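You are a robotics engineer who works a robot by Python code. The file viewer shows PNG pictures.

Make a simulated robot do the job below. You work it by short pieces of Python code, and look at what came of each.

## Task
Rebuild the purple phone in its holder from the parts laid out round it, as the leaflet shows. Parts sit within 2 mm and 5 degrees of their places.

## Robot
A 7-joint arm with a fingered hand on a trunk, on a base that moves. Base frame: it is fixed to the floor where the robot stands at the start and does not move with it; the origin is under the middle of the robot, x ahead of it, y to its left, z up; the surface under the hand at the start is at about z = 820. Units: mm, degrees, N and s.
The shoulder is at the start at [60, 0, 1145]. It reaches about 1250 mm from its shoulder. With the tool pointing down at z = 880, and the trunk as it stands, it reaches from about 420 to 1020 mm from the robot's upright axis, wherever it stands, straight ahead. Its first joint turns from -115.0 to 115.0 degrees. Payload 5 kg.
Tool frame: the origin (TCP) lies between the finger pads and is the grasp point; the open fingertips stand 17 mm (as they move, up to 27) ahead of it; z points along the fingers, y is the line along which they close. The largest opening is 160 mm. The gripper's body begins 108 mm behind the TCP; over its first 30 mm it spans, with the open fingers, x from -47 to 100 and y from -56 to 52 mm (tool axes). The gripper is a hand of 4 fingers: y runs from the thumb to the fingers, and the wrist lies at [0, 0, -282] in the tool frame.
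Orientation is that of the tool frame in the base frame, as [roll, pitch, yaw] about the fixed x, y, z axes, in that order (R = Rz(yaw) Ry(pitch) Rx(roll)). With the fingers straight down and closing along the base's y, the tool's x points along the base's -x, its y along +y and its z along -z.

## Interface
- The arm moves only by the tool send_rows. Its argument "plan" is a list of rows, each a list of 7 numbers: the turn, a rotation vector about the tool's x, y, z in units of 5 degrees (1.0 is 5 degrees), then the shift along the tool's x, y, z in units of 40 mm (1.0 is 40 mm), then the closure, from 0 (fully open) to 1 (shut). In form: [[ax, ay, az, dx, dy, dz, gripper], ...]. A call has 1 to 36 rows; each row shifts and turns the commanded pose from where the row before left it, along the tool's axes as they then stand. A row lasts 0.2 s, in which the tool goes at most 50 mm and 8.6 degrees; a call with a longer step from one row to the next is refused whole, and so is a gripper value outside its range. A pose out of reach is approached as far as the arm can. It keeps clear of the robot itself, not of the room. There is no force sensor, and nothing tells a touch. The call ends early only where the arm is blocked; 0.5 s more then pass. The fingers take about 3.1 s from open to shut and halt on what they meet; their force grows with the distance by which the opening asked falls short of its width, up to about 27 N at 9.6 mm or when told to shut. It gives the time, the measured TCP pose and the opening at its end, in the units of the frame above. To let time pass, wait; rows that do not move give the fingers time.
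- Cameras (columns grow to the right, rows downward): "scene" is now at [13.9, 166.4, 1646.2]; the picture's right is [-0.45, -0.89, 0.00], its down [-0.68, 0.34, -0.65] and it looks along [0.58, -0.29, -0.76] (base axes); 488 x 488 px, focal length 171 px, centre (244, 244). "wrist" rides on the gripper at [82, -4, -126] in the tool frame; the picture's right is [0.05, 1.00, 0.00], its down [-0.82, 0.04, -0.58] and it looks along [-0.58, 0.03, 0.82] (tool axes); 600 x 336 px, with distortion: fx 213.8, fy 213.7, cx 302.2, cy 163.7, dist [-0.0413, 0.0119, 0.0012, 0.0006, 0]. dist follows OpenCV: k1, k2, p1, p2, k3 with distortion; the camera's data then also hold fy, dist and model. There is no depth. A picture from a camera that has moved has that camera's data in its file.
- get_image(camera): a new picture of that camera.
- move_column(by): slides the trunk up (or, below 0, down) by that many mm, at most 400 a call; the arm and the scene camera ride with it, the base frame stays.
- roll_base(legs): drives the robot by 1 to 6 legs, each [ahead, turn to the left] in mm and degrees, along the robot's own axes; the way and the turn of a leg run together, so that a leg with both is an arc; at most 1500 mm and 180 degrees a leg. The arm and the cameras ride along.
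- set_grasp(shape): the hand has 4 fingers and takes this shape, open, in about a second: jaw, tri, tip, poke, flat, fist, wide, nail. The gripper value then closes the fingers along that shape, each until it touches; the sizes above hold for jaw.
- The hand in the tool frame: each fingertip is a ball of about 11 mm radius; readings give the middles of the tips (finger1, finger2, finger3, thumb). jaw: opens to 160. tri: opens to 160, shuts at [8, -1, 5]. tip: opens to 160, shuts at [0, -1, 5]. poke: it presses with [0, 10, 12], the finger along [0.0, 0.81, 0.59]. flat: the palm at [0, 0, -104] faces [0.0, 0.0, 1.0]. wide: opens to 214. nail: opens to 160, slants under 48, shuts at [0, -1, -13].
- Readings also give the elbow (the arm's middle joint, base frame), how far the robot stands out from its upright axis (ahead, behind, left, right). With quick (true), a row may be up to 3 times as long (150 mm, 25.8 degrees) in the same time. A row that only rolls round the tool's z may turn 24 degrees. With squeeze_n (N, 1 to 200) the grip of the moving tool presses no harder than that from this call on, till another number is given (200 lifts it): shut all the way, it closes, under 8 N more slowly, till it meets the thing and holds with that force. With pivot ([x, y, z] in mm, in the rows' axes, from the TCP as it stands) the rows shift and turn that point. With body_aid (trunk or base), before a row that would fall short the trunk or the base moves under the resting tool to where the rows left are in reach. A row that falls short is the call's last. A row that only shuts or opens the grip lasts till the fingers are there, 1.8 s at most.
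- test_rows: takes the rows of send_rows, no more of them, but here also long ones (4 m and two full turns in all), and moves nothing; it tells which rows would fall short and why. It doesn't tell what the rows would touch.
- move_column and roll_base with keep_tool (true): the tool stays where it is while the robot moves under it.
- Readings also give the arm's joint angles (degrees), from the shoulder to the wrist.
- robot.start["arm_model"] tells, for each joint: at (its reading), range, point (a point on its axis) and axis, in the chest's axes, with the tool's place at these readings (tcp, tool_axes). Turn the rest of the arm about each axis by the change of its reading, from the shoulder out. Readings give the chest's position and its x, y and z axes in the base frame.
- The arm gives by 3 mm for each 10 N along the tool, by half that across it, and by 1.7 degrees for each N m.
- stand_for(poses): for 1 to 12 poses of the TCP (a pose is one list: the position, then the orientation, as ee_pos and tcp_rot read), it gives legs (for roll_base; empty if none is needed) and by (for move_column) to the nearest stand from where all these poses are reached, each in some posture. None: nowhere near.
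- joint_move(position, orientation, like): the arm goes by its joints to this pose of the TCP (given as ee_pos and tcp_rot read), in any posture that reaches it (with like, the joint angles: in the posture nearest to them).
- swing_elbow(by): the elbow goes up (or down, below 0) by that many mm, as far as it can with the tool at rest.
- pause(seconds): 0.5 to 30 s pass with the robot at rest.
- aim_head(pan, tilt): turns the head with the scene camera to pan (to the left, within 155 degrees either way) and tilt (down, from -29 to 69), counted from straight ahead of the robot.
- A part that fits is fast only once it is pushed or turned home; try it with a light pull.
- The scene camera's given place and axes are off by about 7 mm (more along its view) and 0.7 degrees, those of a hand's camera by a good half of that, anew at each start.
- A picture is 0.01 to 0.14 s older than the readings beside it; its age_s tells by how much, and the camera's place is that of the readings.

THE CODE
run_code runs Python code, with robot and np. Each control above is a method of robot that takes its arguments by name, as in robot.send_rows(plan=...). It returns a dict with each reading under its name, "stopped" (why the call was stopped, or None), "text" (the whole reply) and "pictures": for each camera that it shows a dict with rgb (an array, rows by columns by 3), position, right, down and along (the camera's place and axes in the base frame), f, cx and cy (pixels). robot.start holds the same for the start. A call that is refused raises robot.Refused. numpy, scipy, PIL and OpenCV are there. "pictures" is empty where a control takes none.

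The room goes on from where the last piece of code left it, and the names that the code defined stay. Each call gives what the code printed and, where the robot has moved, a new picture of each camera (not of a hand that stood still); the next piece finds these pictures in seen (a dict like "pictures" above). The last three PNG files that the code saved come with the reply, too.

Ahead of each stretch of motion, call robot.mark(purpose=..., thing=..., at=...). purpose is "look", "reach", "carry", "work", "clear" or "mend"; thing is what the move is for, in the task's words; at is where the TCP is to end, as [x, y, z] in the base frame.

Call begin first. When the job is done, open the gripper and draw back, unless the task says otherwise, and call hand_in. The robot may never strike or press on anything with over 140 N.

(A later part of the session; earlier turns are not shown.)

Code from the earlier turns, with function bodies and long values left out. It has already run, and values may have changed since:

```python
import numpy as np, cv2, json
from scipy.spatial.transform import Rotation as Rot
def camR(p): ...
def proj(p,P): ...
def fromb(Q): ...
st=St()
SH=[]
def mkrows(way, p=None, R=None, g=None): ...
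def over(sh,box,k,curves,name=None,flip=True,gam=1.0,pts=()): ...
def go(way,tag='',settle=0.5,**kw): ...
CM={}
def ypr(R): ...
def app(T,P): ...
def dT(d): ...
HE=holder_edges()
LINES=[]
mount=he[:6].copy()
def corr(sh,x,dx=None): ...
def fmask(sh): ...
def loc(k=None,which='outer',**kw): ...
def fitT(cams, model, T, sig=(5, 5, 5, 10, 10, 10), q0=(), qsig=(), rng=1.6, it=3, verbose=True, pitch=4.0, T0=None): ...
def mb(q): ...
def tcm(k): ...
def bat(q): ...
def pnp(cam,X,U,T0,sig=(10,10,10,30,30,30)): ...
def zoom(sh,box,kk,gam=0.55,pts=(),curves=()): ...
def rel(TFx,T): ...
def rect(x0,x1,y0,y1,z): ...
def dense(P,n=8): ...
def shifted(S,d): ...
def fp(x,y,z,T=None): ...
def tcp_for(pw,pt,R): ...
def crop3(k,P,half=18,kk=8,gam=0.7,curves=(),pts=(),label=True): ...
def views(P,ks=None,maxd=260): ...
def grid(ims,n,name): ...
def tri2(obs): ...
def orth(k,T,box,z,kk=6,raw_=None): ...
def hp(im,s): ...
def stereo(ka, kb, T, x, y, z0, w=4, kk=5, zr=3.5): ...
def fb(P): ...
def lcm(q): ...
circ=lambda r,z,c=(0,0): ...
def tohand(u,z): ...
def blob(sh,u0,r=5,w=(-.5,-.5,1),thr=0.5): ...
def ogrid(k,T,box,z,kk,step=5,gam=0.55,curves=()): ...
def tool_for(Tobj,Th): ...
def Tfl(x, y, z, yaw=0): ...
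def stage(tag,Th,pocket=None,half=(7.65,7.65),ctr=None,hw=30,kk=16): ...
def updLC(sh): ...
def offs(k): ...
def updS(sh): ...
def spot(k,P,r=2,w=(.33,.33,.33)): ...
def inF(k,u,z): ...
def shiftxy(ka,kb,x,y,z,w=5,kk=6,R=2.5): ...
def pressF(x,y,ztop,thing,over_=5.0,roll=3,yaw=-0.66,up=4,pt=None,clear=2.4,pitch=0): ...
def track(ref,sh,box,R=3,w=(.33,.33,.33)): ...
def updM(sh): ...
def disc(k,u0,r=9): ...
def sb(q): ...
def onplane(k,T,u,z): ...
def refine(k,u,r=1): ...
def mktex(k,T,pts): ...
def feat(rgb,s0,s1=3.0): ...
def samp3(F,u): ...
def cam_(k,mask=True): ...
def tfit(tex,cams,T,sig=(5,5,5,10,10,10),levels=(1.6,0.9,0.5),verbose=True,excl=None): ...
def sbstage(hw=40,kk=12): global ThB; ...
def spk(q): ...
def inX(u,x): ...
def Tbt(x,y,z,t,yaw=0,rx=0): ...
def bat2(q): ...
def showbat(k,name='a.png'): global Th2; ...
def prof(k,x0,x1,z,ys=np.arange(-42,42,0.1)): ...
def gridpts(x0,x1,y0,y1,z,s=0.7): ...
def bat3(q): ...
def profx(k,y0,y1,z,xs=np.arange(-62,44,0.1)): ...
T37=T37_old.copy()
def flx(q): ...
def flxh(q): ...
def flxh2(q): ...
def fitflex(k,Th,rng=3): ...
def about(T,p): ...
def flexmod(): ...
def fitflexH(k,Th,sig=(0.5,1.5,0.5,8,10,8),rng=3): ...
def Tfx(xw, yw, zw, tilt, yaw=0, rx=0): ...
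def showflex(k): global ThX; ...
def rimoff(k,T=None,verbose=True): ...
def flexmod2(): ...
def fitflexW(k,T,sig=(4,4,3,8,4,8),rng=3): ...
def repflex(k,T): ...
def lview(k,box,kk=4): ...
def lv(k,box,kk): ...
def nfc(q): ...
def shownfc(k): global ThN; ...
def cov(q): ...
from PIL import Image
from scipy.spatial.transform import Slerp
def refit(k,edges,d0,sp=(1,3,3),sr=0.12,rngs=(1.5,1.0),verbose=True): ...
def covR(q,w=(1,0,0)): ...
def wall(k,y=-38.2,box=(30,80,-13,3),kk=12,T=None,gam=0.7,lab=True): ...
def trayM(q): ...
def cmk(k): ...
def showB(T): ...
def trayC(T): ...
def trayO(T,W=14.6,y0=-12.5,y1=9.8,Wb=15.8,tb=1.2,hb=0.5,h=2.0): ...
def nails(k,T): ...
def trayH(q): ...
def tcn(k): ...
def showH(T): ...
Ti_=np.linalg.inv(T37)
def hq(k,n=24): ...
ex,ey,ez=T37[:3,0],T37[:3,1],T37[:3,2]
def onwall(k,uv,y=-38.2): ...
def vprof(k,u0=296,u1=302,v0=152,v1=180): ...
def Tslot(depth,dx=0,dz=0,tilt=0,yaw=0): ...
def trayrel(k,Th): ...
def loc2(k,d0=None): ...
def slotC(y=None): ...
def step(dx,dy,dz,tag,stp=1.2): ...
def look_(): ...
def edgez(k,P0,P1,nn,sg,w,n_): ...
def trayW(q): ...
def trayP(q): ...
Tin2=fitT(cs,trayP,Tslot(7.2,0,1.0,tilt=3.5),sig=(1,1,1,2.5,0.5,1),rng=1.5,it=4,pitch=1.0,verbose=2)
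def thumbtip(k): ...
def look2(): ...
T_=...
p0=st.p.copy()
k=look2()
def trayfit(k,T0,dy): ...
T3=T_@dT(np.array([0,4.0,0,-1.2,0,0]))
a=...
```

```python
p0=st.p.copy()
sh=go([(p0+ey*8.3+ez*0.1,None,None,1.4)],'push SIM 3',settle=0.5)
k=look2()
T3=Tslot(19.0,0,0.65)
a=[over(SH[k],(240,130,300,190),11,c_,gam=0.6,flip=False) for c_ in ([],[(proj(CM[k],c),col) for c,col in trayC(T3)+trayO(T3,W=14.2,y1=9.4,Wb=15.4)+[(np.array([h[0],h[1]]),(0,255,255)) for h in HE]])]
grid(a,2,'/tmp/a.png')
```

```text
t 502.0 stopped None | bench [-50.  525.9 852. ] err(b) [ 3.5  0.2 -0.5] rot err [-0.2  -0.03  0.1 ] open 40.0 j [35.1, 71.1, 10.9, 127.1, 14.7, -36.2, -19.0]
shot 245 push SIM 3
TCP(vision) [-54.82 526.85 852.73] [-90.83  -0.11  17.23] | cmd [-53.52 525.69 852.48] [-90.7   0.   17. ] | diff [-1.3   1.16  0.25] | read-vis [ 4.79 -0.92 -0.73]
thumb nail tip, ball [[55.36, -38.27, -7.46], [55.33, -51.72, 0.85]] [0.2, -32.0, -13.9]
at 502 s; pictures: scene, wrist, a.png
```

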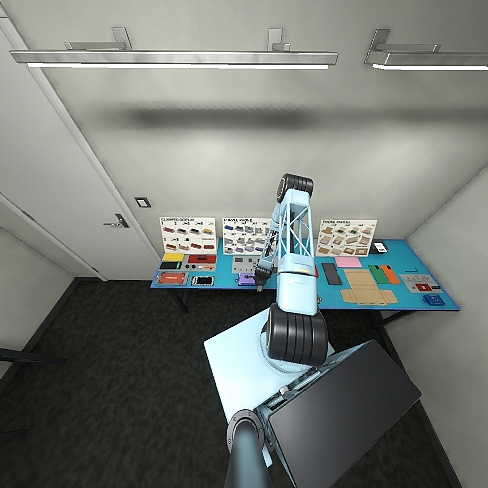

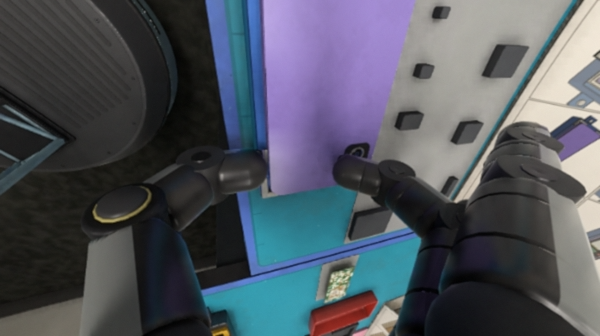

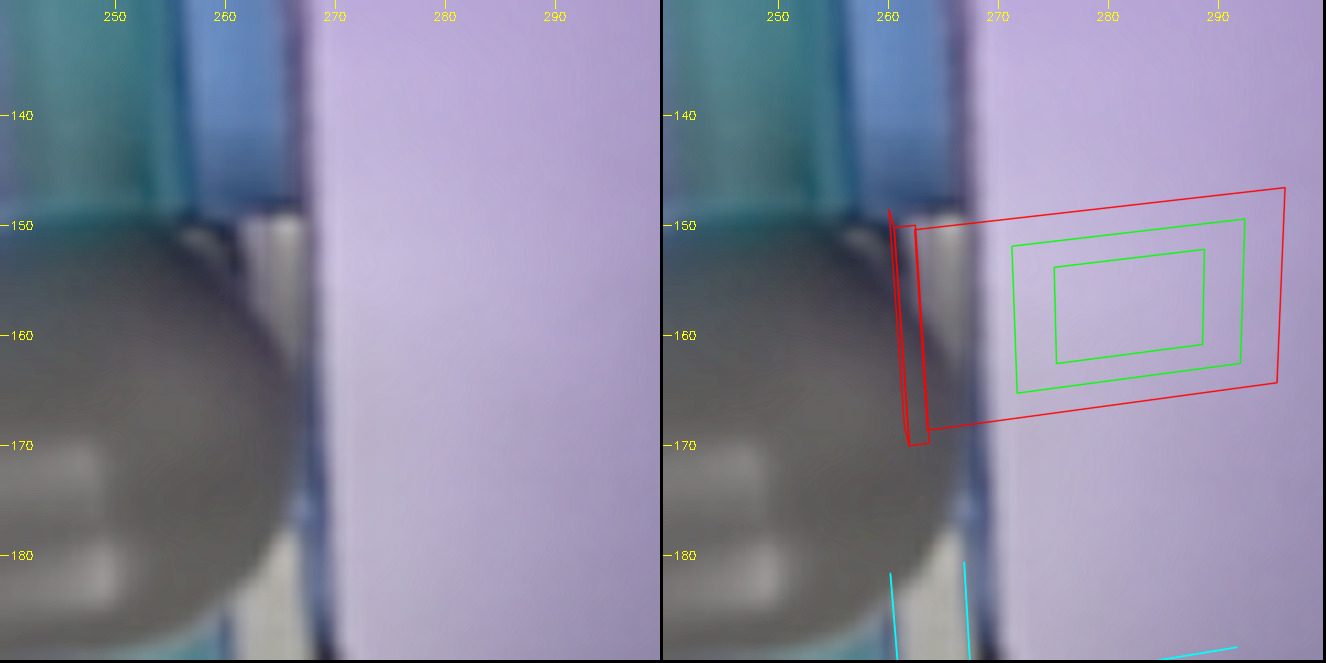

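```python
k=245
PT=np.array([0,-32.6+10.4,-2.3])
tipc=st.p+st.R@PT
Rn2=Rot.from_rotvec(np.radians(-14)*ey).as_matrix()@Rot.from_rotvec(np.radians(4)*ex).as_matrix()@st.R
print(ypr(Rn2), (T37[:3,:3].T@Rn2@np.array([0,1,0.])).round(2))
tip1=tipc-ey*5.0
tip2=tipc-ey*5.2+ez*1.5-ex*1.0
sl=Slerp([0,1],Rot.from_matrix([st.R,Rn2]))
way=[(tip1-st.R@PT,None,None,1.7)]
for u in (0.25,0.5,0.75,1.0):
    Ru=sl(u).as_matrix(); way.append((tip1+(tip2-tip1)*u-Ru@PT,Ru,None,10))
rows,_,_,_=mkrows(way); print(robot.test_rows(plan=rows)['text'])
sh=go(way,'nail crossed',settle=0.5)
k=look2()
T3=Tslot(19.5,0,0.65)
a=[over(SH[k],(240,130,300,190),11,c_,gam=0.6,flip=False) for c_ in ([],[(proj(CM[k],c),col) for c,col in trayO(T3,W=14.2,y1=9.4,Wb=15.4)+[(np.array([h[0],h[1]]),(0,255,255)) for h in HE]])]
grid(a,2,'/tmp/a.png')
```

```text
[-90.734837    14.00014594  21.00361496] [-0.09  0.93  0.35]
every row is in reach
fingertips at the last pose, as now bent (base frame): [[607.0, -197.0, 905.0], [513.0, -190.0, 878.0], [581.0, -248.0, 921.0], [458.0, -167.0, 857.0]]
t 504.4 stopped None | bench [-53.7 519.9 856.8] err(b) [ 2.3 -0.3  1.5] rot err [-0.18  0.07  0.1 ] open 40.0 j [19.1, 72.0, 5.9, 127.6, 32.1, -44.2, -21.7]
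shot 246 nail crossed
TCP(vision) [-59.17 520.61 855.1 ] [-90.82  13.64  21.43] | cmd [-55.98 520.17 855.32] [-90.73  14.    21.  ] | diff [-3.19  0.44 -0.22] | read-vis [ 5.47 -0.75  1.7 ]
thumb nail tip, ball [[52.45, -44.21, -6.47], [50.69, -58.22, 0.62]] [0.2, -32.0, -13.9]
at 504 s; pictures: scene, wrist, a.png
```

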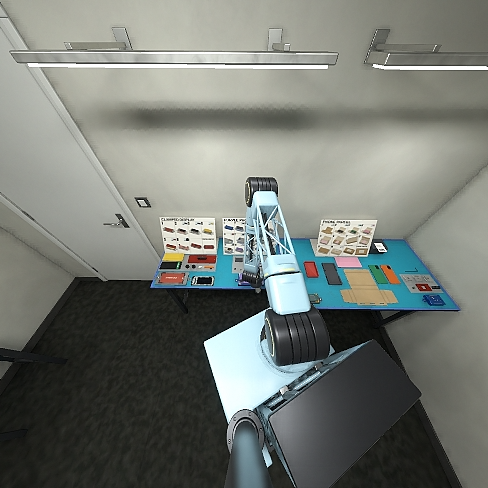

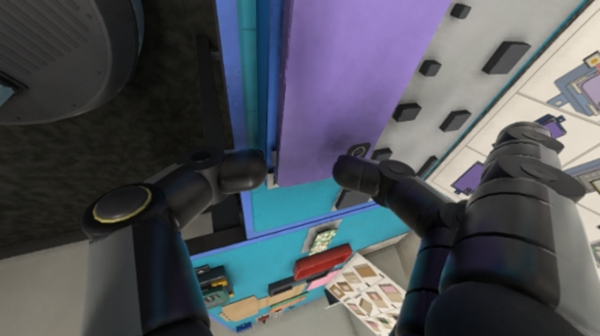

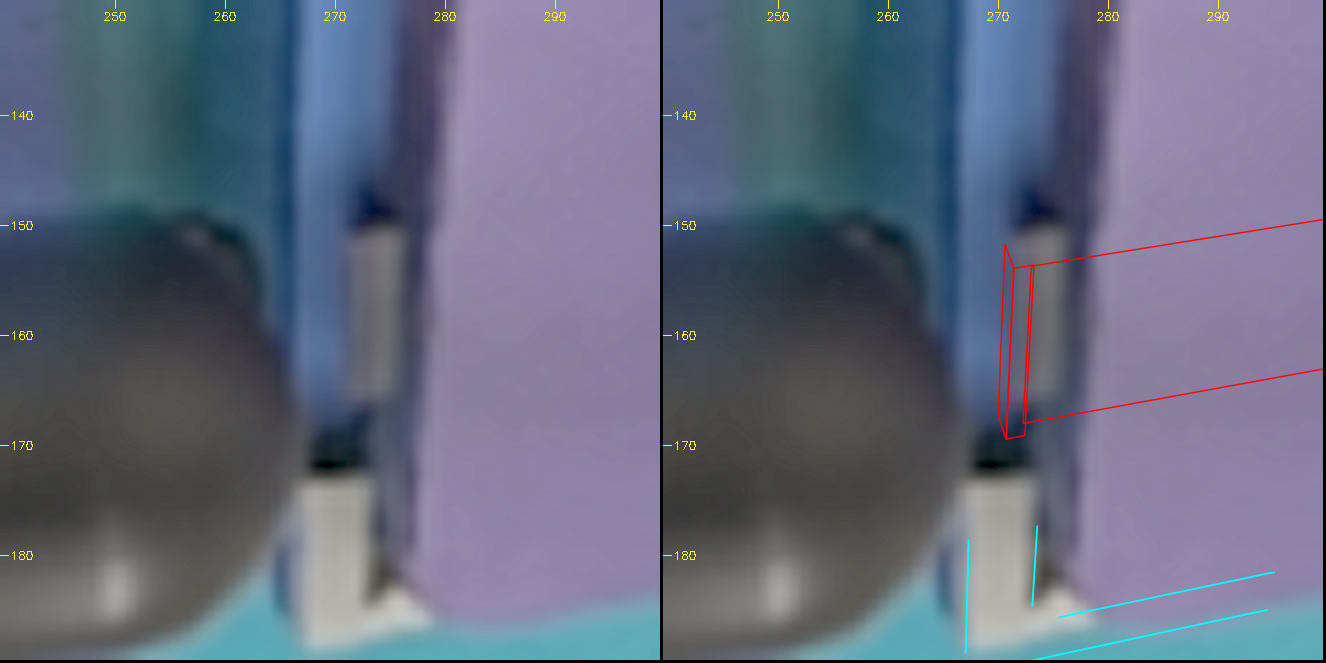

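```python
k=246
GE=[HE[2],HE[6],HE[0],HE[4]]
d0=SH[k]['dx']+np.r_[camR(SH[k])@(ex*2.2),0,0,0]
refit(k,LINES+GE+[HE[4],HE[6]],d0,sp=(1.5,1.5,1.5),rngs=(2,1.5,1.0),verbose=True)
print('thumb nail tip, ball',thumbtip(k).tolist())
a=[over(SH[k],(240,130,300,195),11,[(proj(CM[k],c),col) for c,col in trayO(T3,W=14.2,y1=9.4,Wb=15.4)+[(np.array([h[0],h[1]]),(0,255,255)) for h in HE]],gam=0.6,flip=False,pts=[(proj(CM[k],app(T37,thumbtip(k))),(255,255,0))])]
grid(a,1,'/tmp/a.png')
over(SH[k],(200,0,520,260),4,[(proj(CM[k],l[0]+(l[1]-l[0])*np.linspace(0.2,1,30)[:,None])[::1][np.r_[0:30,28:0:-1]],(0,255,0)) for l in LINES if np.isfinite(proj(CM[k],l[0]+(l[1]-l[0])*np.linspace(0.2,1,30)[:,None])).all()],'/tmp/b.png',flip=False)
```

```text
refit [-0.47 -0.76  0.12  0.3   0.05  0.16] +- [0.17 0.21 0.31 0.05 0.03 0.04]
   [-160.  483.  821.] 26 -0.0
   [-160.  492.  821.] 27 0.04
   [-106.  606.  822.] 20 0.09
   [-70. 769. 822.] 38 -0.03
   [-33. 500. 851.] 3 -0.08
   [-23. 512. 851.] 8 0.09
   [-23. 512. 851.] 8 0.09
   [-33. 500. 851.] 3 -0.08
TCP(vision) [-59.62 520.59 855.58] [-90.81  13.6   21.33] | cmd [-55.98 520.17 855.32] [-90.73  14.    21.  ] | diff [-3.64  0.42  0.25] | read-vis [ 5.91 -0.73  1.22]
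thumb nail tip, ball [[51.99, -44.24, -5.96], [50.24, -58.24, 1.16]]
at 504 s; pictures: a.png, b.png
```

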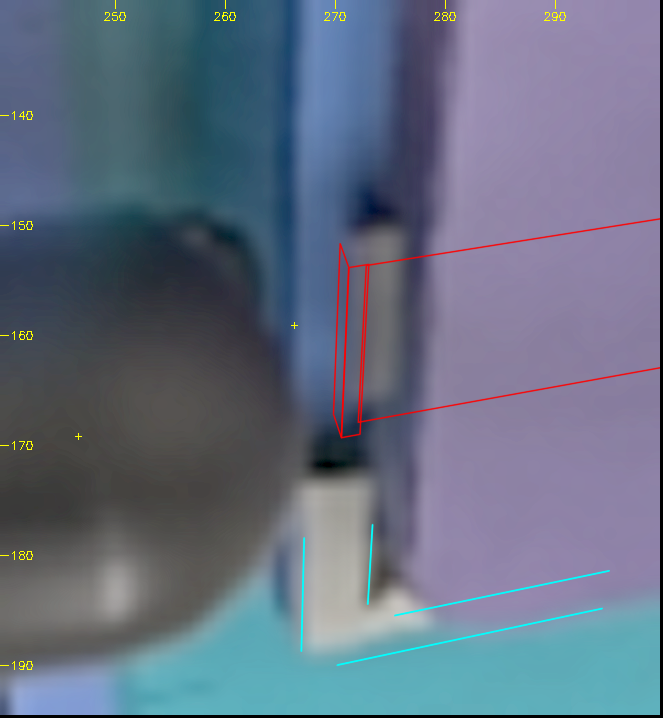

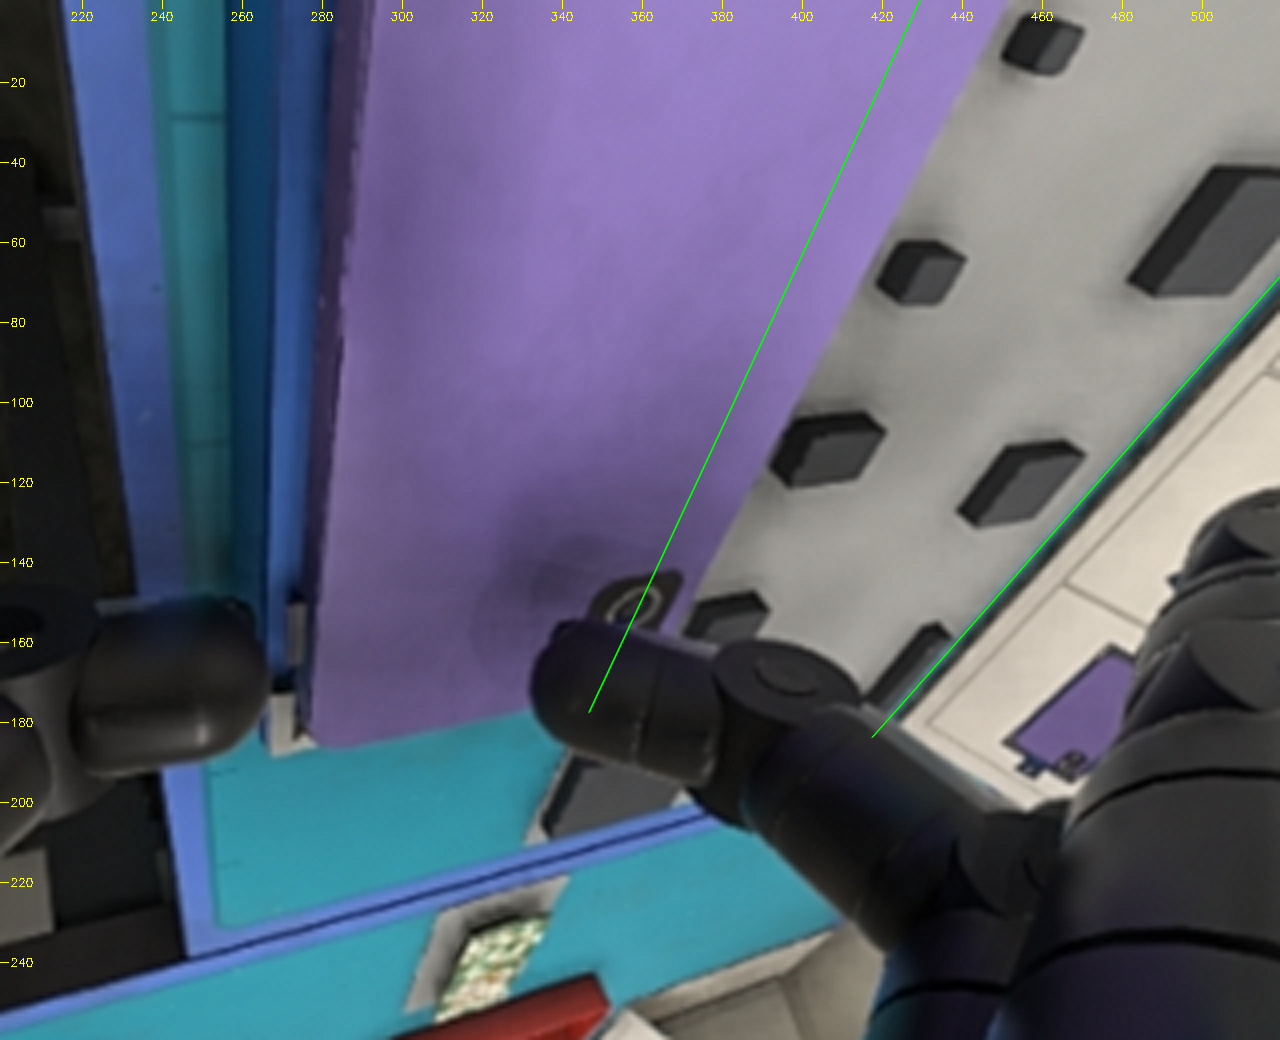

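```python
ZC=0.5
COV=[(fp(-30,-37.8,ZC),fp(68,-37.8,ZC),-ey,-1,(1,0,0)),(fp(-30,37.8,ZC),fp(40,37.8,ZC),ey,1,(0,1,-0.5)),(fp(81.9,-26,ZC),fp(81.9,0,ZC),ex,-1,(1,0,0))]
GV=[(fp(87.2,-43,-4.85),fp(87.2,-38.5,-4.85),ex,-1,(1,0,0)),(fp(68.3,-42.8,-4.85),fp(68.3,-39.6,-4.85),-ex,-1,(1,0,0)),HE[6]]
L3=[LINES[0],LINES[1],LINES[4]]
import copy
for kk in (239,240,241,243,244,245,246):
    old=thumbtip(kk)[0]; d0=SH[kk]['dx'].copy()
    if kk==246: d0=d0+np.r_[camR(SH[kk])@(ex*2.5),0,0,0]
    import io,contextlib
    buf=io.StringIO()
    with contextlib.redirect_stdout(buf): refit(kk,L3+COV+GV,d0,sp=(1.5,1.5,1.5),rngs=(2,1.5,1.0),verbose=True)
    ls=buf.getvalue().splitlines()
    print(kk,'old',old.tolist(),'new',thumbtip(kk)[0].tolist(),ls[0],'|',[l.split(']')[1].strip() for l in ls[1:-1]])
k=246
a=[over(SH[k],(240,130,300,195),11,[(proj(CM[k],c),col) for c,col in trayO(T3,W=14.2,y1=9.4,Wb=15.4)+[(np.array([h[0],h[1]]),(0,255,255)) for h in HE+COV]],gam=0.6,flip=False,pts=[(proj(CM[k],app(T37,thumbtip(k))),(255,255,0))])]
grid(a,1,'/tmp/a.png')
```

```text
239 old [54.4, -53.71, -8.03] new [54.73, -53.74, -8.64] refit [-0.33  0.2   1.61  0.17  0.14  0.17] +- [0.09 0.19 0.17 0.06 0.02 0.03] | ['30 -0.13', '32 0.07', '29 0.0', '16 -0.1', '11 -0.08', '7 -0.04', '2 -0.12', '2 -0.24', '5 -0.25']
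240 old [54.62, -53.69, -6.28] new [55.04, -53.73, -6.86] refit [-0.19  0.77  0.35  0.11  0.05  0.16] +- [0.09 0.19 0.17 0.06 0.02 0.03] | ['29 -0.09', '31 0.03', '31 0.02', '16 -0.18', '11 -0.16', '7 -0.05', '2 -0.03', '2 -0.31', '5 0.23']
241 old [55.72, -47.87, -5.42] new [55.38, -47.89, -5.25] refit [0.17 0.27 1.71 0.2  0.18 0.11] +- [0.09 0.18 0.16 0.06 0.02 0.03] | ['30 -0.1', '30 0.09', '33 -0.01', '15 -0.33', '11 -0.03', '9 -0.07', '2 0.01', '2 -0.18', '5 0.32']
243 old [52.52, -52.26, -6.91] new [53.25, -52.3, -7.86] refit [-0.98  0.19  0.88  0.17  0.01  0.11] +- [0.09 0.18 0.16 0.06 0.02 0.03] | ['31 -0.02', '33 0.04', '31 -0.02', '16 -0.11', '11 -0.01', '8 0.01', '2 -0.06', '2 -0.14', '5 0.3']
244 old [54.72, -46.89, -7.52] new [54.53, -46.9, -7.61] refit [ 0.03  0.68 -0.49  0.16  0.07  0.14] +- [0.08 0.17 0.15 0.06 0.02 0.03] | ['29 -0.09', '30 0.12', '32 -0.01', '16 -0.06', '11 -0.04', '10 -0.02', '2 -0.08', '2 -0.16', '5 0.16']
245 old [55.36, -38.27, -7.46] new [55.53, -38.31, -7.75] refit [0.03 0.72 0.43 0.07 0.17 0.12] +- [0.09 0.17 0.15 0.05 0.02 0.03] | ['29 -0.14', '29 0.09', '36 -0.0', '11 0.01', '11 -0.04', '10 0.0', '2 -0.04', '2 -0.24']
246 old [51.99, -44.24, -5.96] new [52.83, -44.23, -5.58] refit [-0.37  0.04  0.53  0.3   0.02  0.09] +- [0.1  0.19 0.22 0.05 0.02 0.03] | ['26 -0.01', '26 0.04', '38 -0.01', '16 -0.08', '10 -0.12', '10 0.13', '2 -0.32', '1 0.41', '2 -0.08']
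at 504 s; pictures: a.png
```

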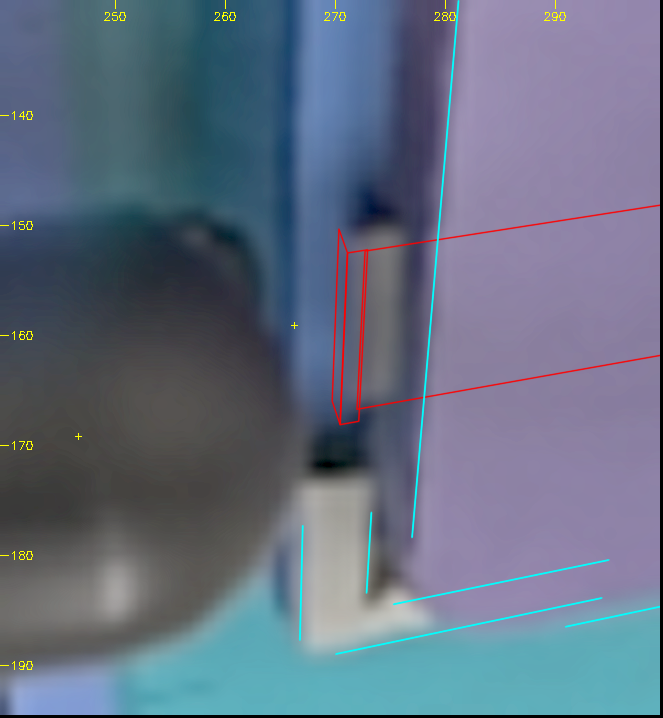

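```python
def look3(d0=None):
    k=len(SH)-1; SH[k]['mask']=fmask(SH[k])
    # start from the previous fix moved by the commanded step
    pred=CM[k-1]['position']+(SH[k]['cp']-SH[k-1]['cp']); c0=corr(SH[k],mount,np.zeros(6))
    d0=np.r_[camR(SH[k])@(pred-c0['position']),SH[k-1]['dx'][3:]]
    refit(k,L3+COV+GV,d0,sp=(1.5,1.5,1.5),rngs=(2.5,1.5,1.0),verbose=False); hq(k,12)
    print('thumb nail tip, ball',thumbtip(k).tolist(),SH[k]['tips'][3]); return k
p0=st.p.copy()
sh=go([(p0+ey*7.6+ex*0.4,None,None,1.1)],'push SIM 4',settle=0.5)
k=look3()
T3=Tslot(21.9,0,0.65)
a=[over(SH[k],(240,130,300,190),11,c_,gam=0.55,flip=False) for c_ in ([],[(proj(CM[k],c),col) for c,col in trayO(T3,W=14.2,y1=9.4,Wb=15.4)+[(np.array([h[0],h[1]]),(0,255,255)) for h in HE+COV]])]
grid(a,2,'/tmp/a.png')
```

```text
t 506.6 stopped None | bench [-53.1 527.8 857.6] err(b) [2.4 0.  2.3] rot err [-0.08  0.07  0.09] open 39.9 j [19.2, 71.6, 5.5, 126.8, 32.2, -43.0, -22.2]
shot 247 push SIM 4
TCP(vision) [-57.16 528.96 856.63] [-90.83  13.59  21.23] | cmd [-55.48 527.76 855.34] [-90.73  14.    21.  ] | diff [-1.68  1.2   1.3 ] | read-vis [ 4.09 -1.19  0.97]
thumb nail tip, ball [[54.41, -36.78, -5.23], [52.64, -50.77, 1.91]] [-0.2, -33.0, -13.4]
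at 507 s; pictures: scene, wrist, a.png
```

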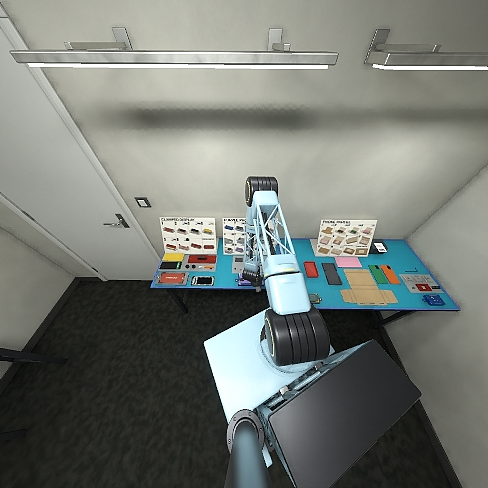

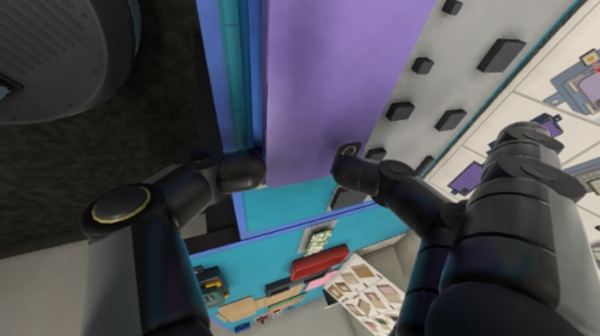

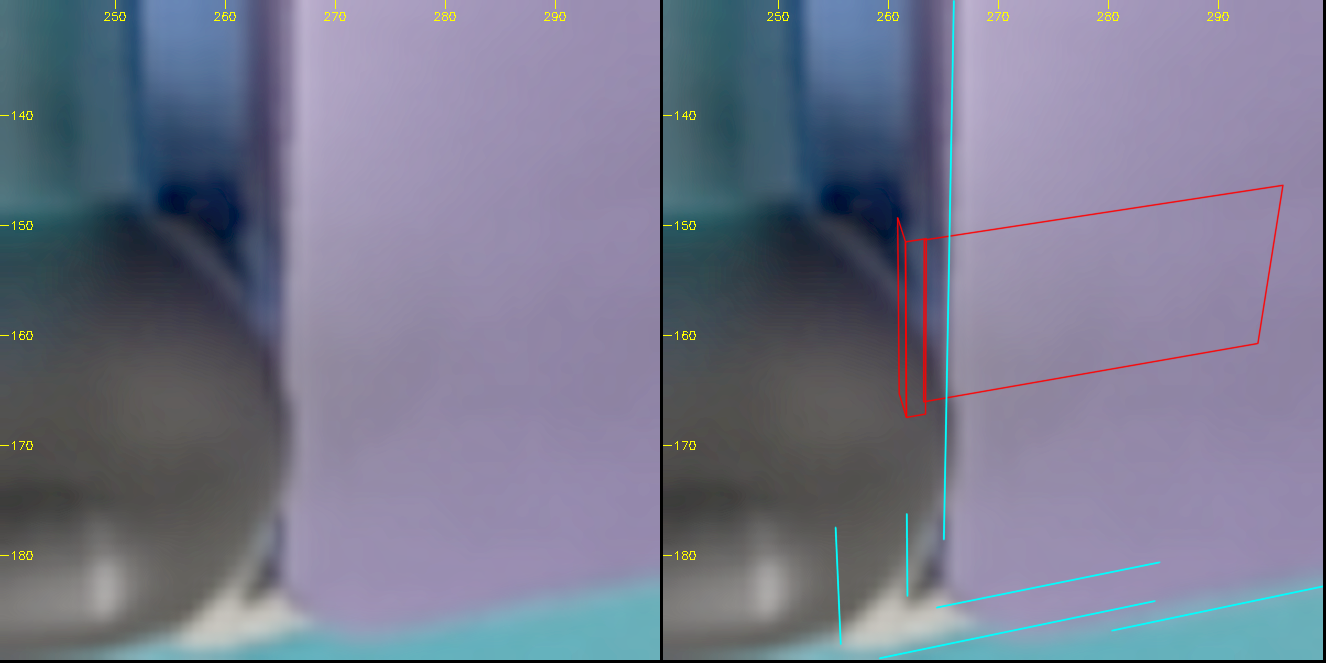

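```python
p0=st.p.copy()
sh=go([(p0+ey*3.0-ez*0.2,None,None,1.0)],'press SIM home',settle=0.5)
k=look3()
a=[over(SH[k],(240,130,300,190),11,[],gam=0.55,flip=False)]
robot.mark(purpose='clear',thing='SIM tray',at=[float(v) for v in p0-ey*22+ez*8])
sh=go([(p0-ey*4,None,None,2.5),(p0-ey*22+ez*8,None,None,7)],'off SIM',settle=0.5)
k=look3()
a+=[over(SH[k],(265,122,325,182),11,[],gam=0.55,flip=False)]
grid(a,2,'/tmp/a.png')
Image.fromarray(SH[k]['rgb']).resize((1200,672),Image.LANCZOS).save('/tmp/w.png')
grid([wall(k,y=-37.8,box=(25,85,-13,3),kk=18),ogrid(k,T37,(25,85,-48,-32),-4.8,18,gam=0.6)],1,'/tmp/b.png')
```

```text
t 508.1 stopped None | bench [-53.4 527.1 857.1] err(b) [ 2.  -3.6  2. ] rot err [ 0.1   0.01 -0.03] open 39.8 j [19.1, 71.6, 5.5, 126.7, 32.4, -42.5, -22.3]
shot 248 press SIM home
TCP(vision) [-57.46 528.33 856.51] [-90.75  13.7   21.  ] | cmd [-55.45 530.76 855.14] [-90.73  14.    21.  ] | diff [-2.02 -2.43  1.37] | read-vis [ 4.04 -1.19  0.59]
thumb nail tip, ball [[54.13, -37.43, -5.26], [52.36, -51.39, 1.94]] [-0.2, -33.0, -13.4]
t 510.2 stopped None | bench [-54.1 504.1 863.4] err(b) [ 1.6 -1.6  0.1] rot err [-0.18  0.07  0.1 ] open 38.7 j [19.6, 71.5, 6.5, 129.9, 31.6, -46.0, -21.0]
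shot 249 off SIM
TCP(vision) [-56.45 505.7  863.56] [-90.82  13.62  21.35] | cmd [-55.74 505.75 863.3 ] [-90.73  14.    21.  ] | diff [-0.71 -0.05  0.26] | read-vis [ 2.33 -1.58 -0.16]
thumb nail tip, ball [[55.33, -59.17, 2.01], [53.57, -73.17, 9.12]] [0.1, -32.1, -14.2]
at 510 s; pictures: scene, wrist, a.png, w.png, b.png
```

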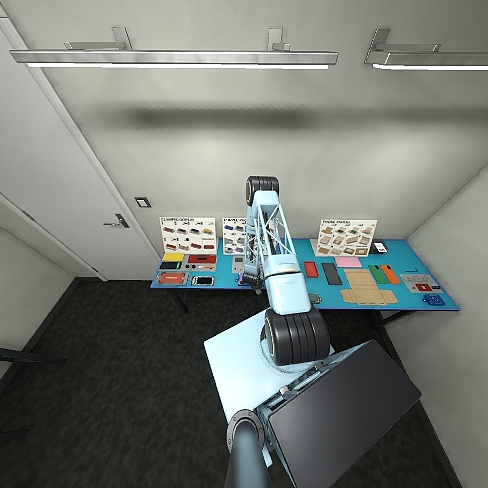

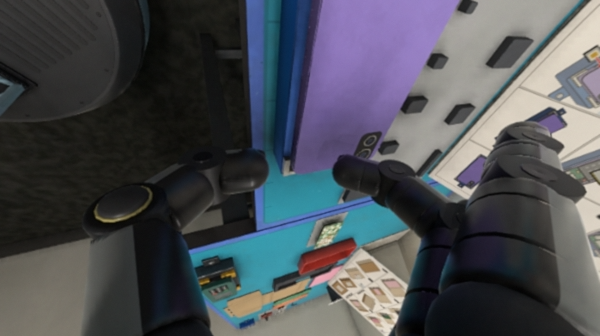

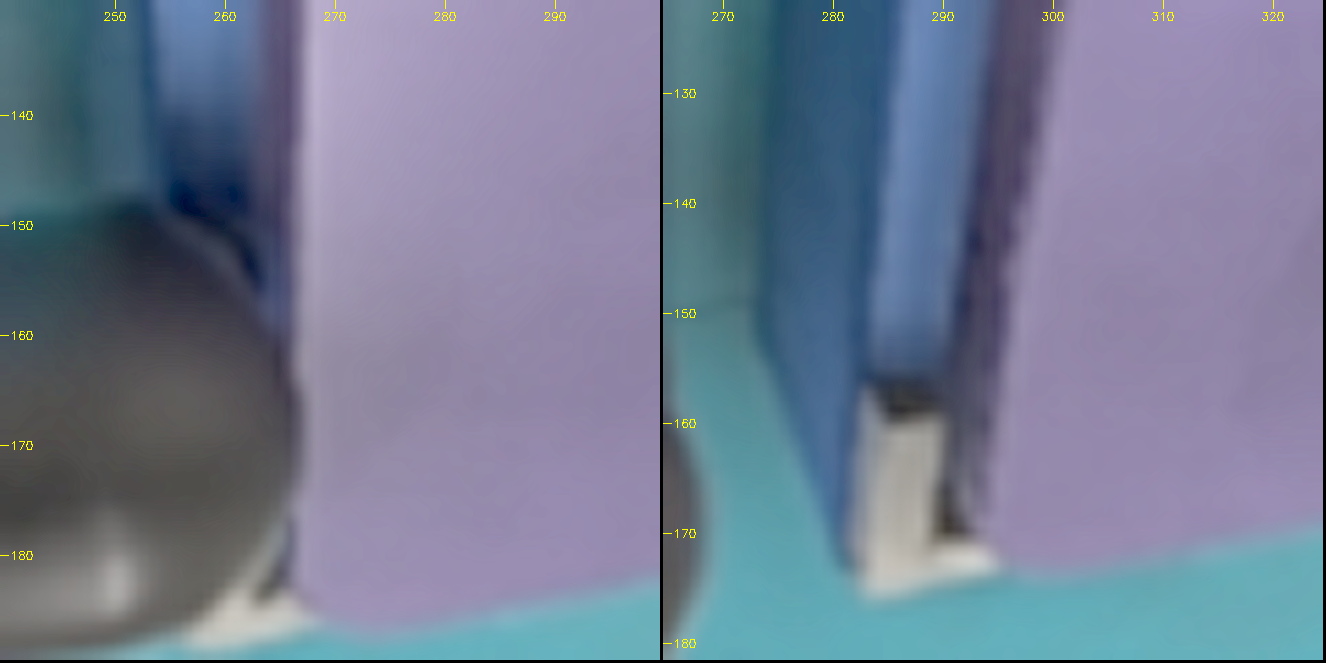

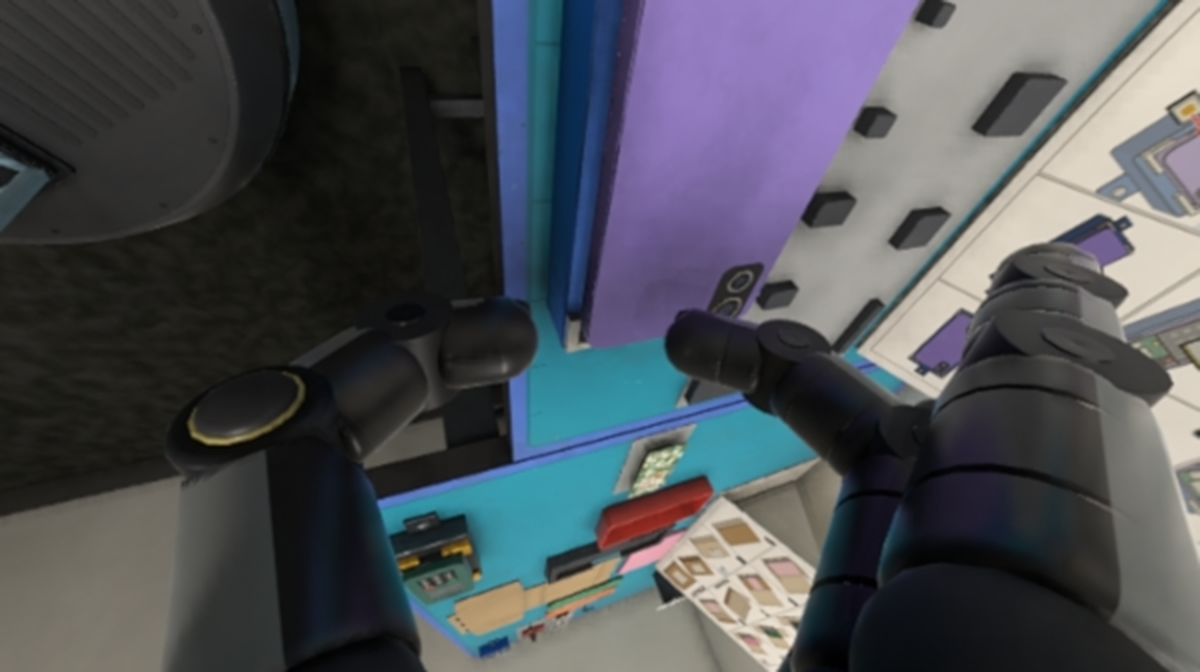

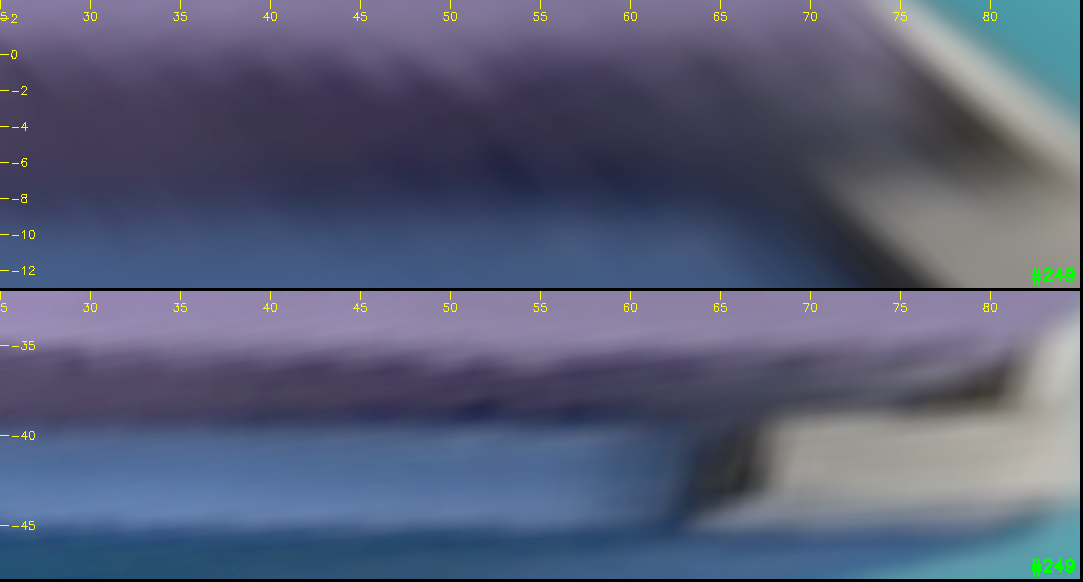

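```python
hq(249,24)
for kk in (249,246,238):
    im=wall(kk,y=-37.8,box=(20,66,-14,4),kk=2,lab=False).astype(float)
    xs=20+(np.arange(im.shape[1])+.5)/2
    print(kk,'z   ',np.arange(3.75,-14,-0.5)[::2].round(1).tolist())
    for nm,(x0,x1) in (('beside',(28,42)),('slot',(49,59))):
        m=(xs>x0)&(xs<x1); print('  ',nm,im[:,m,0].mean(1)[::2].round().astype(int).tolist())
# the leaflet's finished phone for comparison
over(SH[229],(222,203,385,250),8,[],'/tmp/a.png',gam=0.9)
```

```text
249 z    [3.8, 2.8, 1.8, 0.8, -0.2, -1.2, -2.2, -3.2, -4.2, -5.2, -6.2, -7.2, -8.2, -9.2, -10.2, -11.2, -12.2, -13.2]
   beside [104, 103, 93, 77, 60, 47, 40, 38, 37, 36, 34, 31, 32, 35, 38, 39, 39, 39]
   slot [98, 97, 91, 75, 58, 44, 35, 30, 27, 24, 20, 19, 23, 30, 36, 38, 38, 38]
246 z    [3.8, 2.8, 1.8, 0.8, -0.2, -1.2, -2.2, -3.2, -4.2, -5.2, -6.2, -7.2, -8.2, -9.2, -10.2, -11.2, -12.2, -13.2]
   beside [104, 102, 93, 78, 61, 46, 37, 32, 30, 29, 28, 28, 30, 34, 37, 40, 42, 43]
   slot [96, 93, 83, 69, 53, 42, 36, 35, 38, 45, 52, 59, 62, 60, 54, 47, 40, 34]
238 z    [3.8, 2.8, 1.8, 0.8, -0.2, -1.2, -2.2, -3.2, -4.2, -5.2, -6.2, -7.2, -8.2, -9.2, -10.2, -11.2, -12.2, -13.2]
   beside [113, 104, 90, 75, 64, 56, 52, 50, 48, 46, 45, 44, 44, 44, 44, 43, 42, 41]
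   slot [108, 101, 92, 81, 72, 69, 72, 82, 99, 115, 125, 128, 128, 128, 126, 123, 119, 115]
at 510 s; pictures: a.png
```

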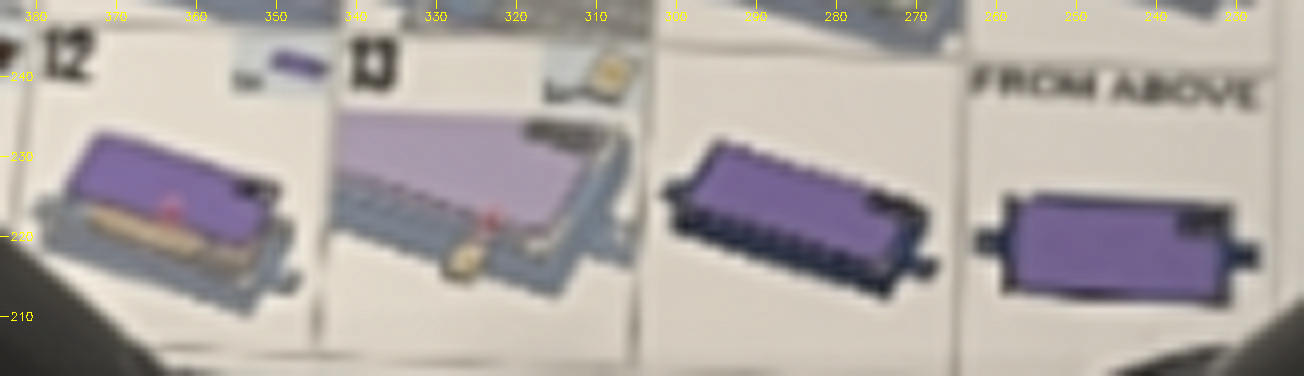

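```python
pE=st.p+fromb([62,-70,45])
robot.mark(purpose='clear',thing='purple phone',at=[float(v) for v in pE])
p0=st.p.copy(); g0=st.g; way=[]; N=14
for i in range(1,N+1):
    u=i/N; hv=u*u*(3-2*u); hz=1-(1-u)**2
    p=p0+(pE-p0)*hv; p[2]=p0[2]+(pE[2]-p0[2])*hz
    way.append((p,None,g0*(1-np.clip((u-0.15)/0.85,0,1)),50))
rows,_,_,_=mkrows(way); t_=robot.test_rows(plan=rows)['text']; print(t_)
if t_.startswith('every'):
    sh=go(way,'clear',settle=0.6,squeeze_n=200)
    k=len(SH)-1; loc(k,'outer'); hq(k,24)
    Image.fromarray(SH[k]['rgb']).resize((1200,672),Image.LANCZOS).save('/tmp/w.png')
    grid([wall(k,y=-37.8,box=(10,85,-13,3),kk=16),wall(k,y=-37.8,box=(-65,10,-13,3),kk=16)],1,'/tmp/b.png')
    c_=crop3(k,fp(54,-38,-5),30,14,gam=0.6)
    if c_ is not None: Image.fromarray(c_).save('/tmp/a.png')
```

```text
every row is in reach
fingertips at the last pose, as now bent (base frame): [[503.0, -214.0, 958.0], [409.0, -208.0, 930.0], [477.0, -266.0, 974.0], [354.0, -185.0, 910.0]]
t 514.1 stopped None | bench [  7.7 435.  910.1] err(b) [ 1.5 -0.8  1.8] rot err [-0.18  0.07  0.1 ] open 132.3 j [26.1, 69.6, 4.4, 141.7, 21.9, -54.8, -17.1]
shot 250 clear
loc 250 [0.6  0.57 0.93 0.03 0.02 0.03] +- [0.19 0.31 0.39 0.07 0.05 0.05] n 7 leaf 6 med 0.79 edges 109 0.19
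TCP(vision) [  4.67 436.27 908.89] [-90.78  13.83  21.25] | cmd [  6.26 435.75 908.3 ] [-90.73  14.    21.  ] | diff [-1.59  0.52  0.59] | read-vis [ 3.07 -1.32  1.21]
at 514 s; pictures: scene, wrist, w.png, b.png, a.png
```

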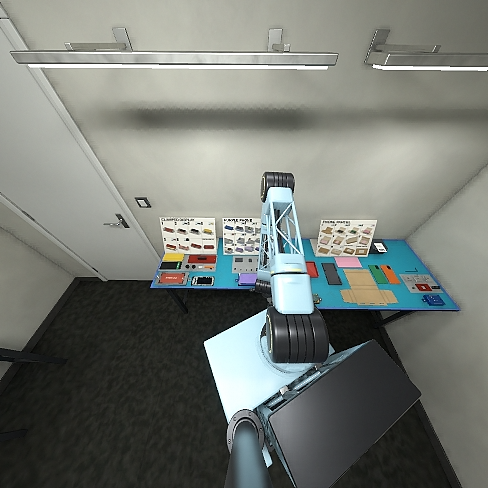

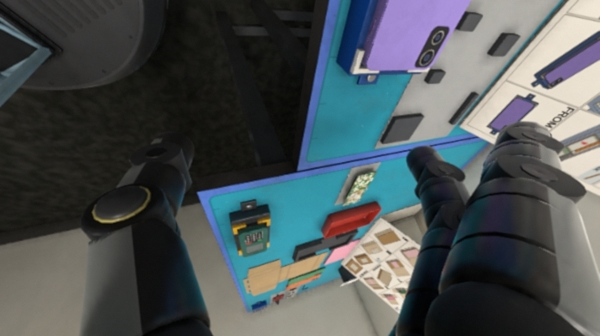

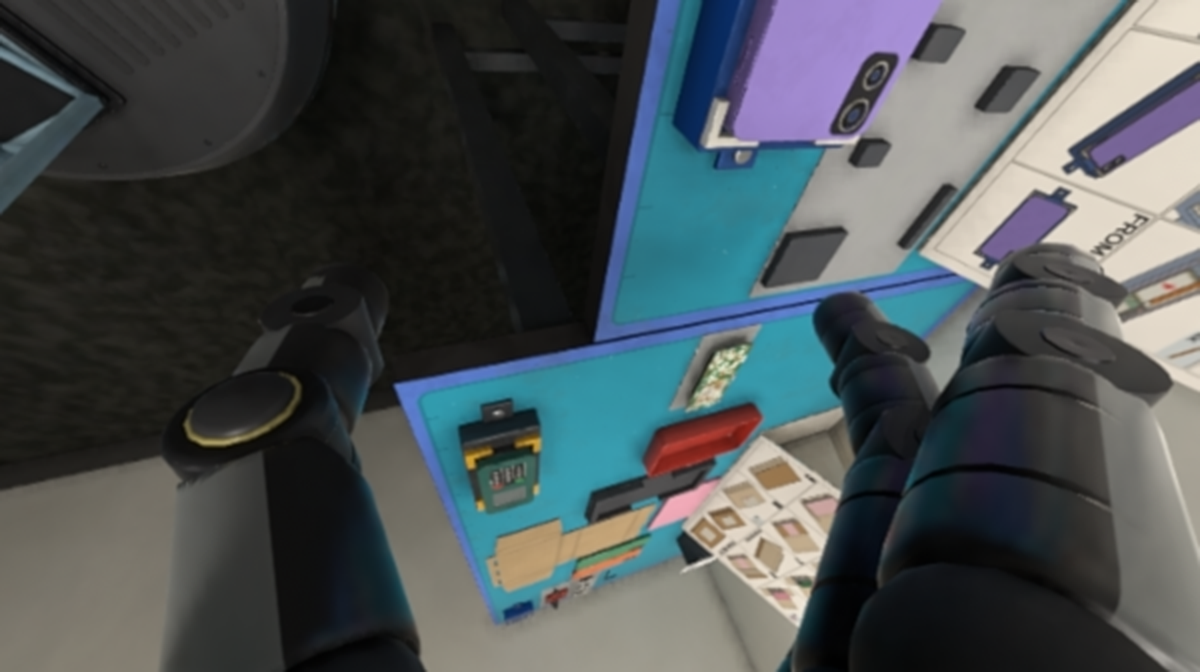

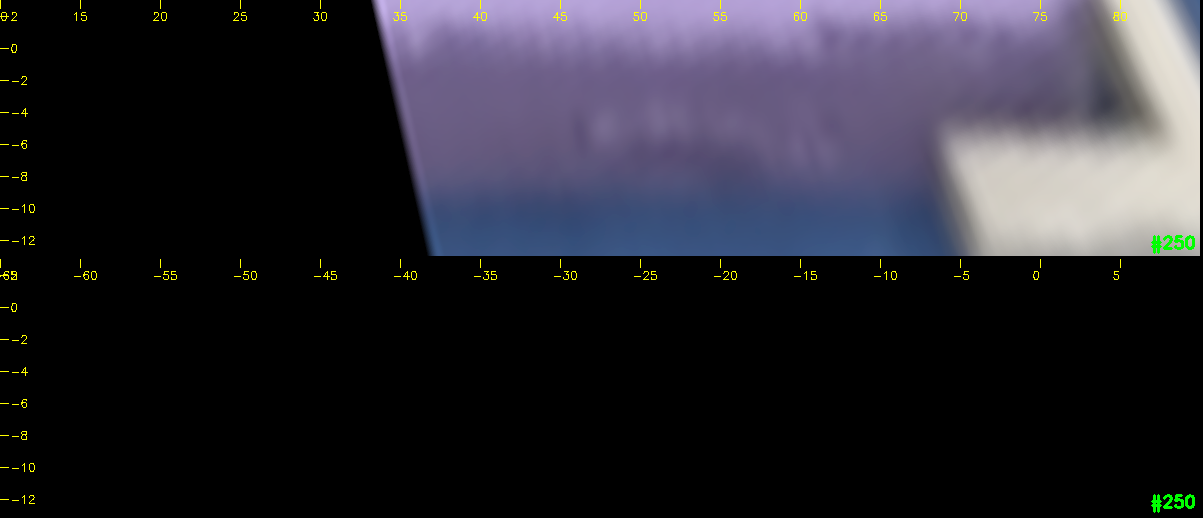

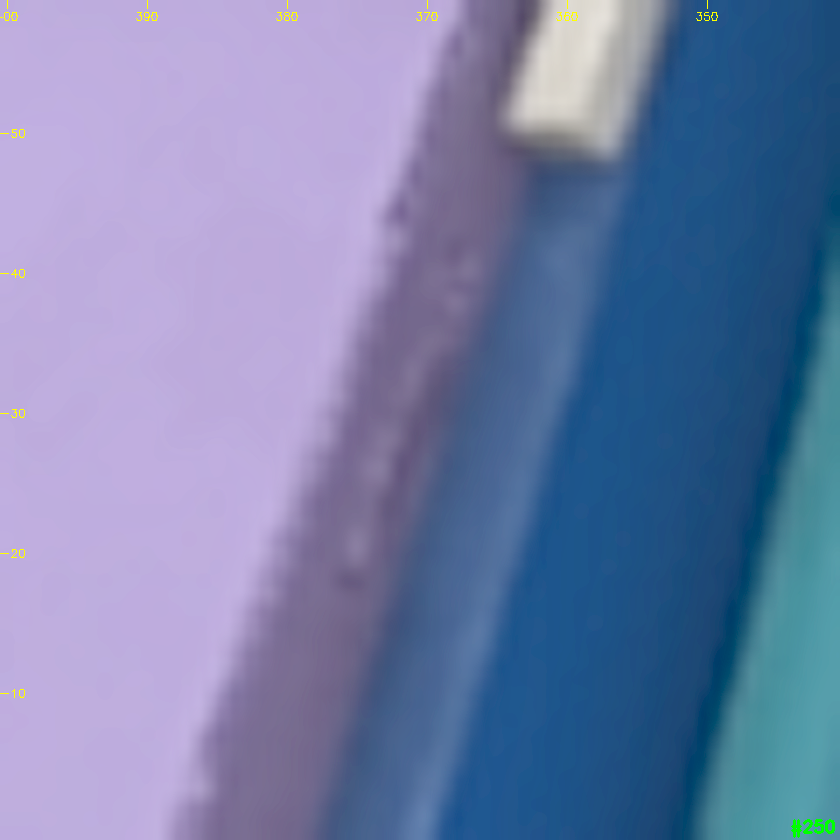

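```python
k=250
im=wall(k,y=-37.8,box=(37,68,-10,4),kk=4,lab=False).astype(float)
xs=37+(np.arange(im.shape[1])+.5)/4; zs=4-(np.arange(im.shape[0])+.5)/4
lin=lambda a:(a/255.)**2.2
for f_,nm in ((lambda a:a,'sRGB'),(lin,'linear')):
    R_=f_(im[...,0]); s=R_[:,(xs>47.5)&(xs<60.5)].mean(1); b=R_[:,((xs>39)&(xs<45))|((xs>63)&(xs<65.5))].mean(1)
    top=b[zs>3].mean(); w_=b[(zs<-3)&(zs>-7)].mean(); m=(zs<-2.5)&(zs>-8)
    pos=np.clip(s-b,0,None)[m].sum()*0.25/(top-w_)
    c=app(Ti_,CM[k]['position'][None])[0]; el=np.arctan2(c[2]+5,-37.8-c[1])
    print(nm,'lit strip as wall height',round(pos,2),'-> stands out by about',round(pos/np.tan(el),2),'mm; elevation',np.degrees(el).round())
print(zs[::3].round(1)); print(im[:,(xs>47.5)&(xs<60.5),0].mean(1)[::3].round()); print(im[:,(xs>39)&(xs<45),0].mean(1)[::3].round())
r=robot.get_image(camera='scene'); pic=r['pictures']['scene']['rgb']
Image.fromarray(pic[205:315,140:470]).resize((1320,440),Image.LANCZOS).save('/tmp/s.png')
Image.fromarray(robot.start['pictures']['scene']['rgb']).resize((976,976),Image.LANCZOS).save('/tmp/s0.png')
print(st.last['opening'], robot.get_image(camera='wrist').get('opening'))
```

```text
sRGB lit strip as wall height 0.08 -> stands out by about 0.06 mm; elevation 52.0
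linear lit strip as wall height 0.05 -> stands out by about 0.04 mm; elevation 52.0
[ 3.9  3.1  2.4  1.6  0.9  0.1 -0.6 -1.4 -2.1 -2.9 -3.6 -4.4 -5.1 -5.9 -6.6 -7.4 -8.1 -8.9 -9.6]
[156. 156. 152. 140. 124. 105.  88.  77.  73.  73.  74.  76.  74.  67.  60.  55.  50.  43.  36.]
[158. 158. 152. 135. 113.  97.  86.  79.  76.  75.  74.  73.  71.  68.  66.  61.  55.  46.  36.]
132.3 None
at 514 s; pictures: s.png, s0.png
```

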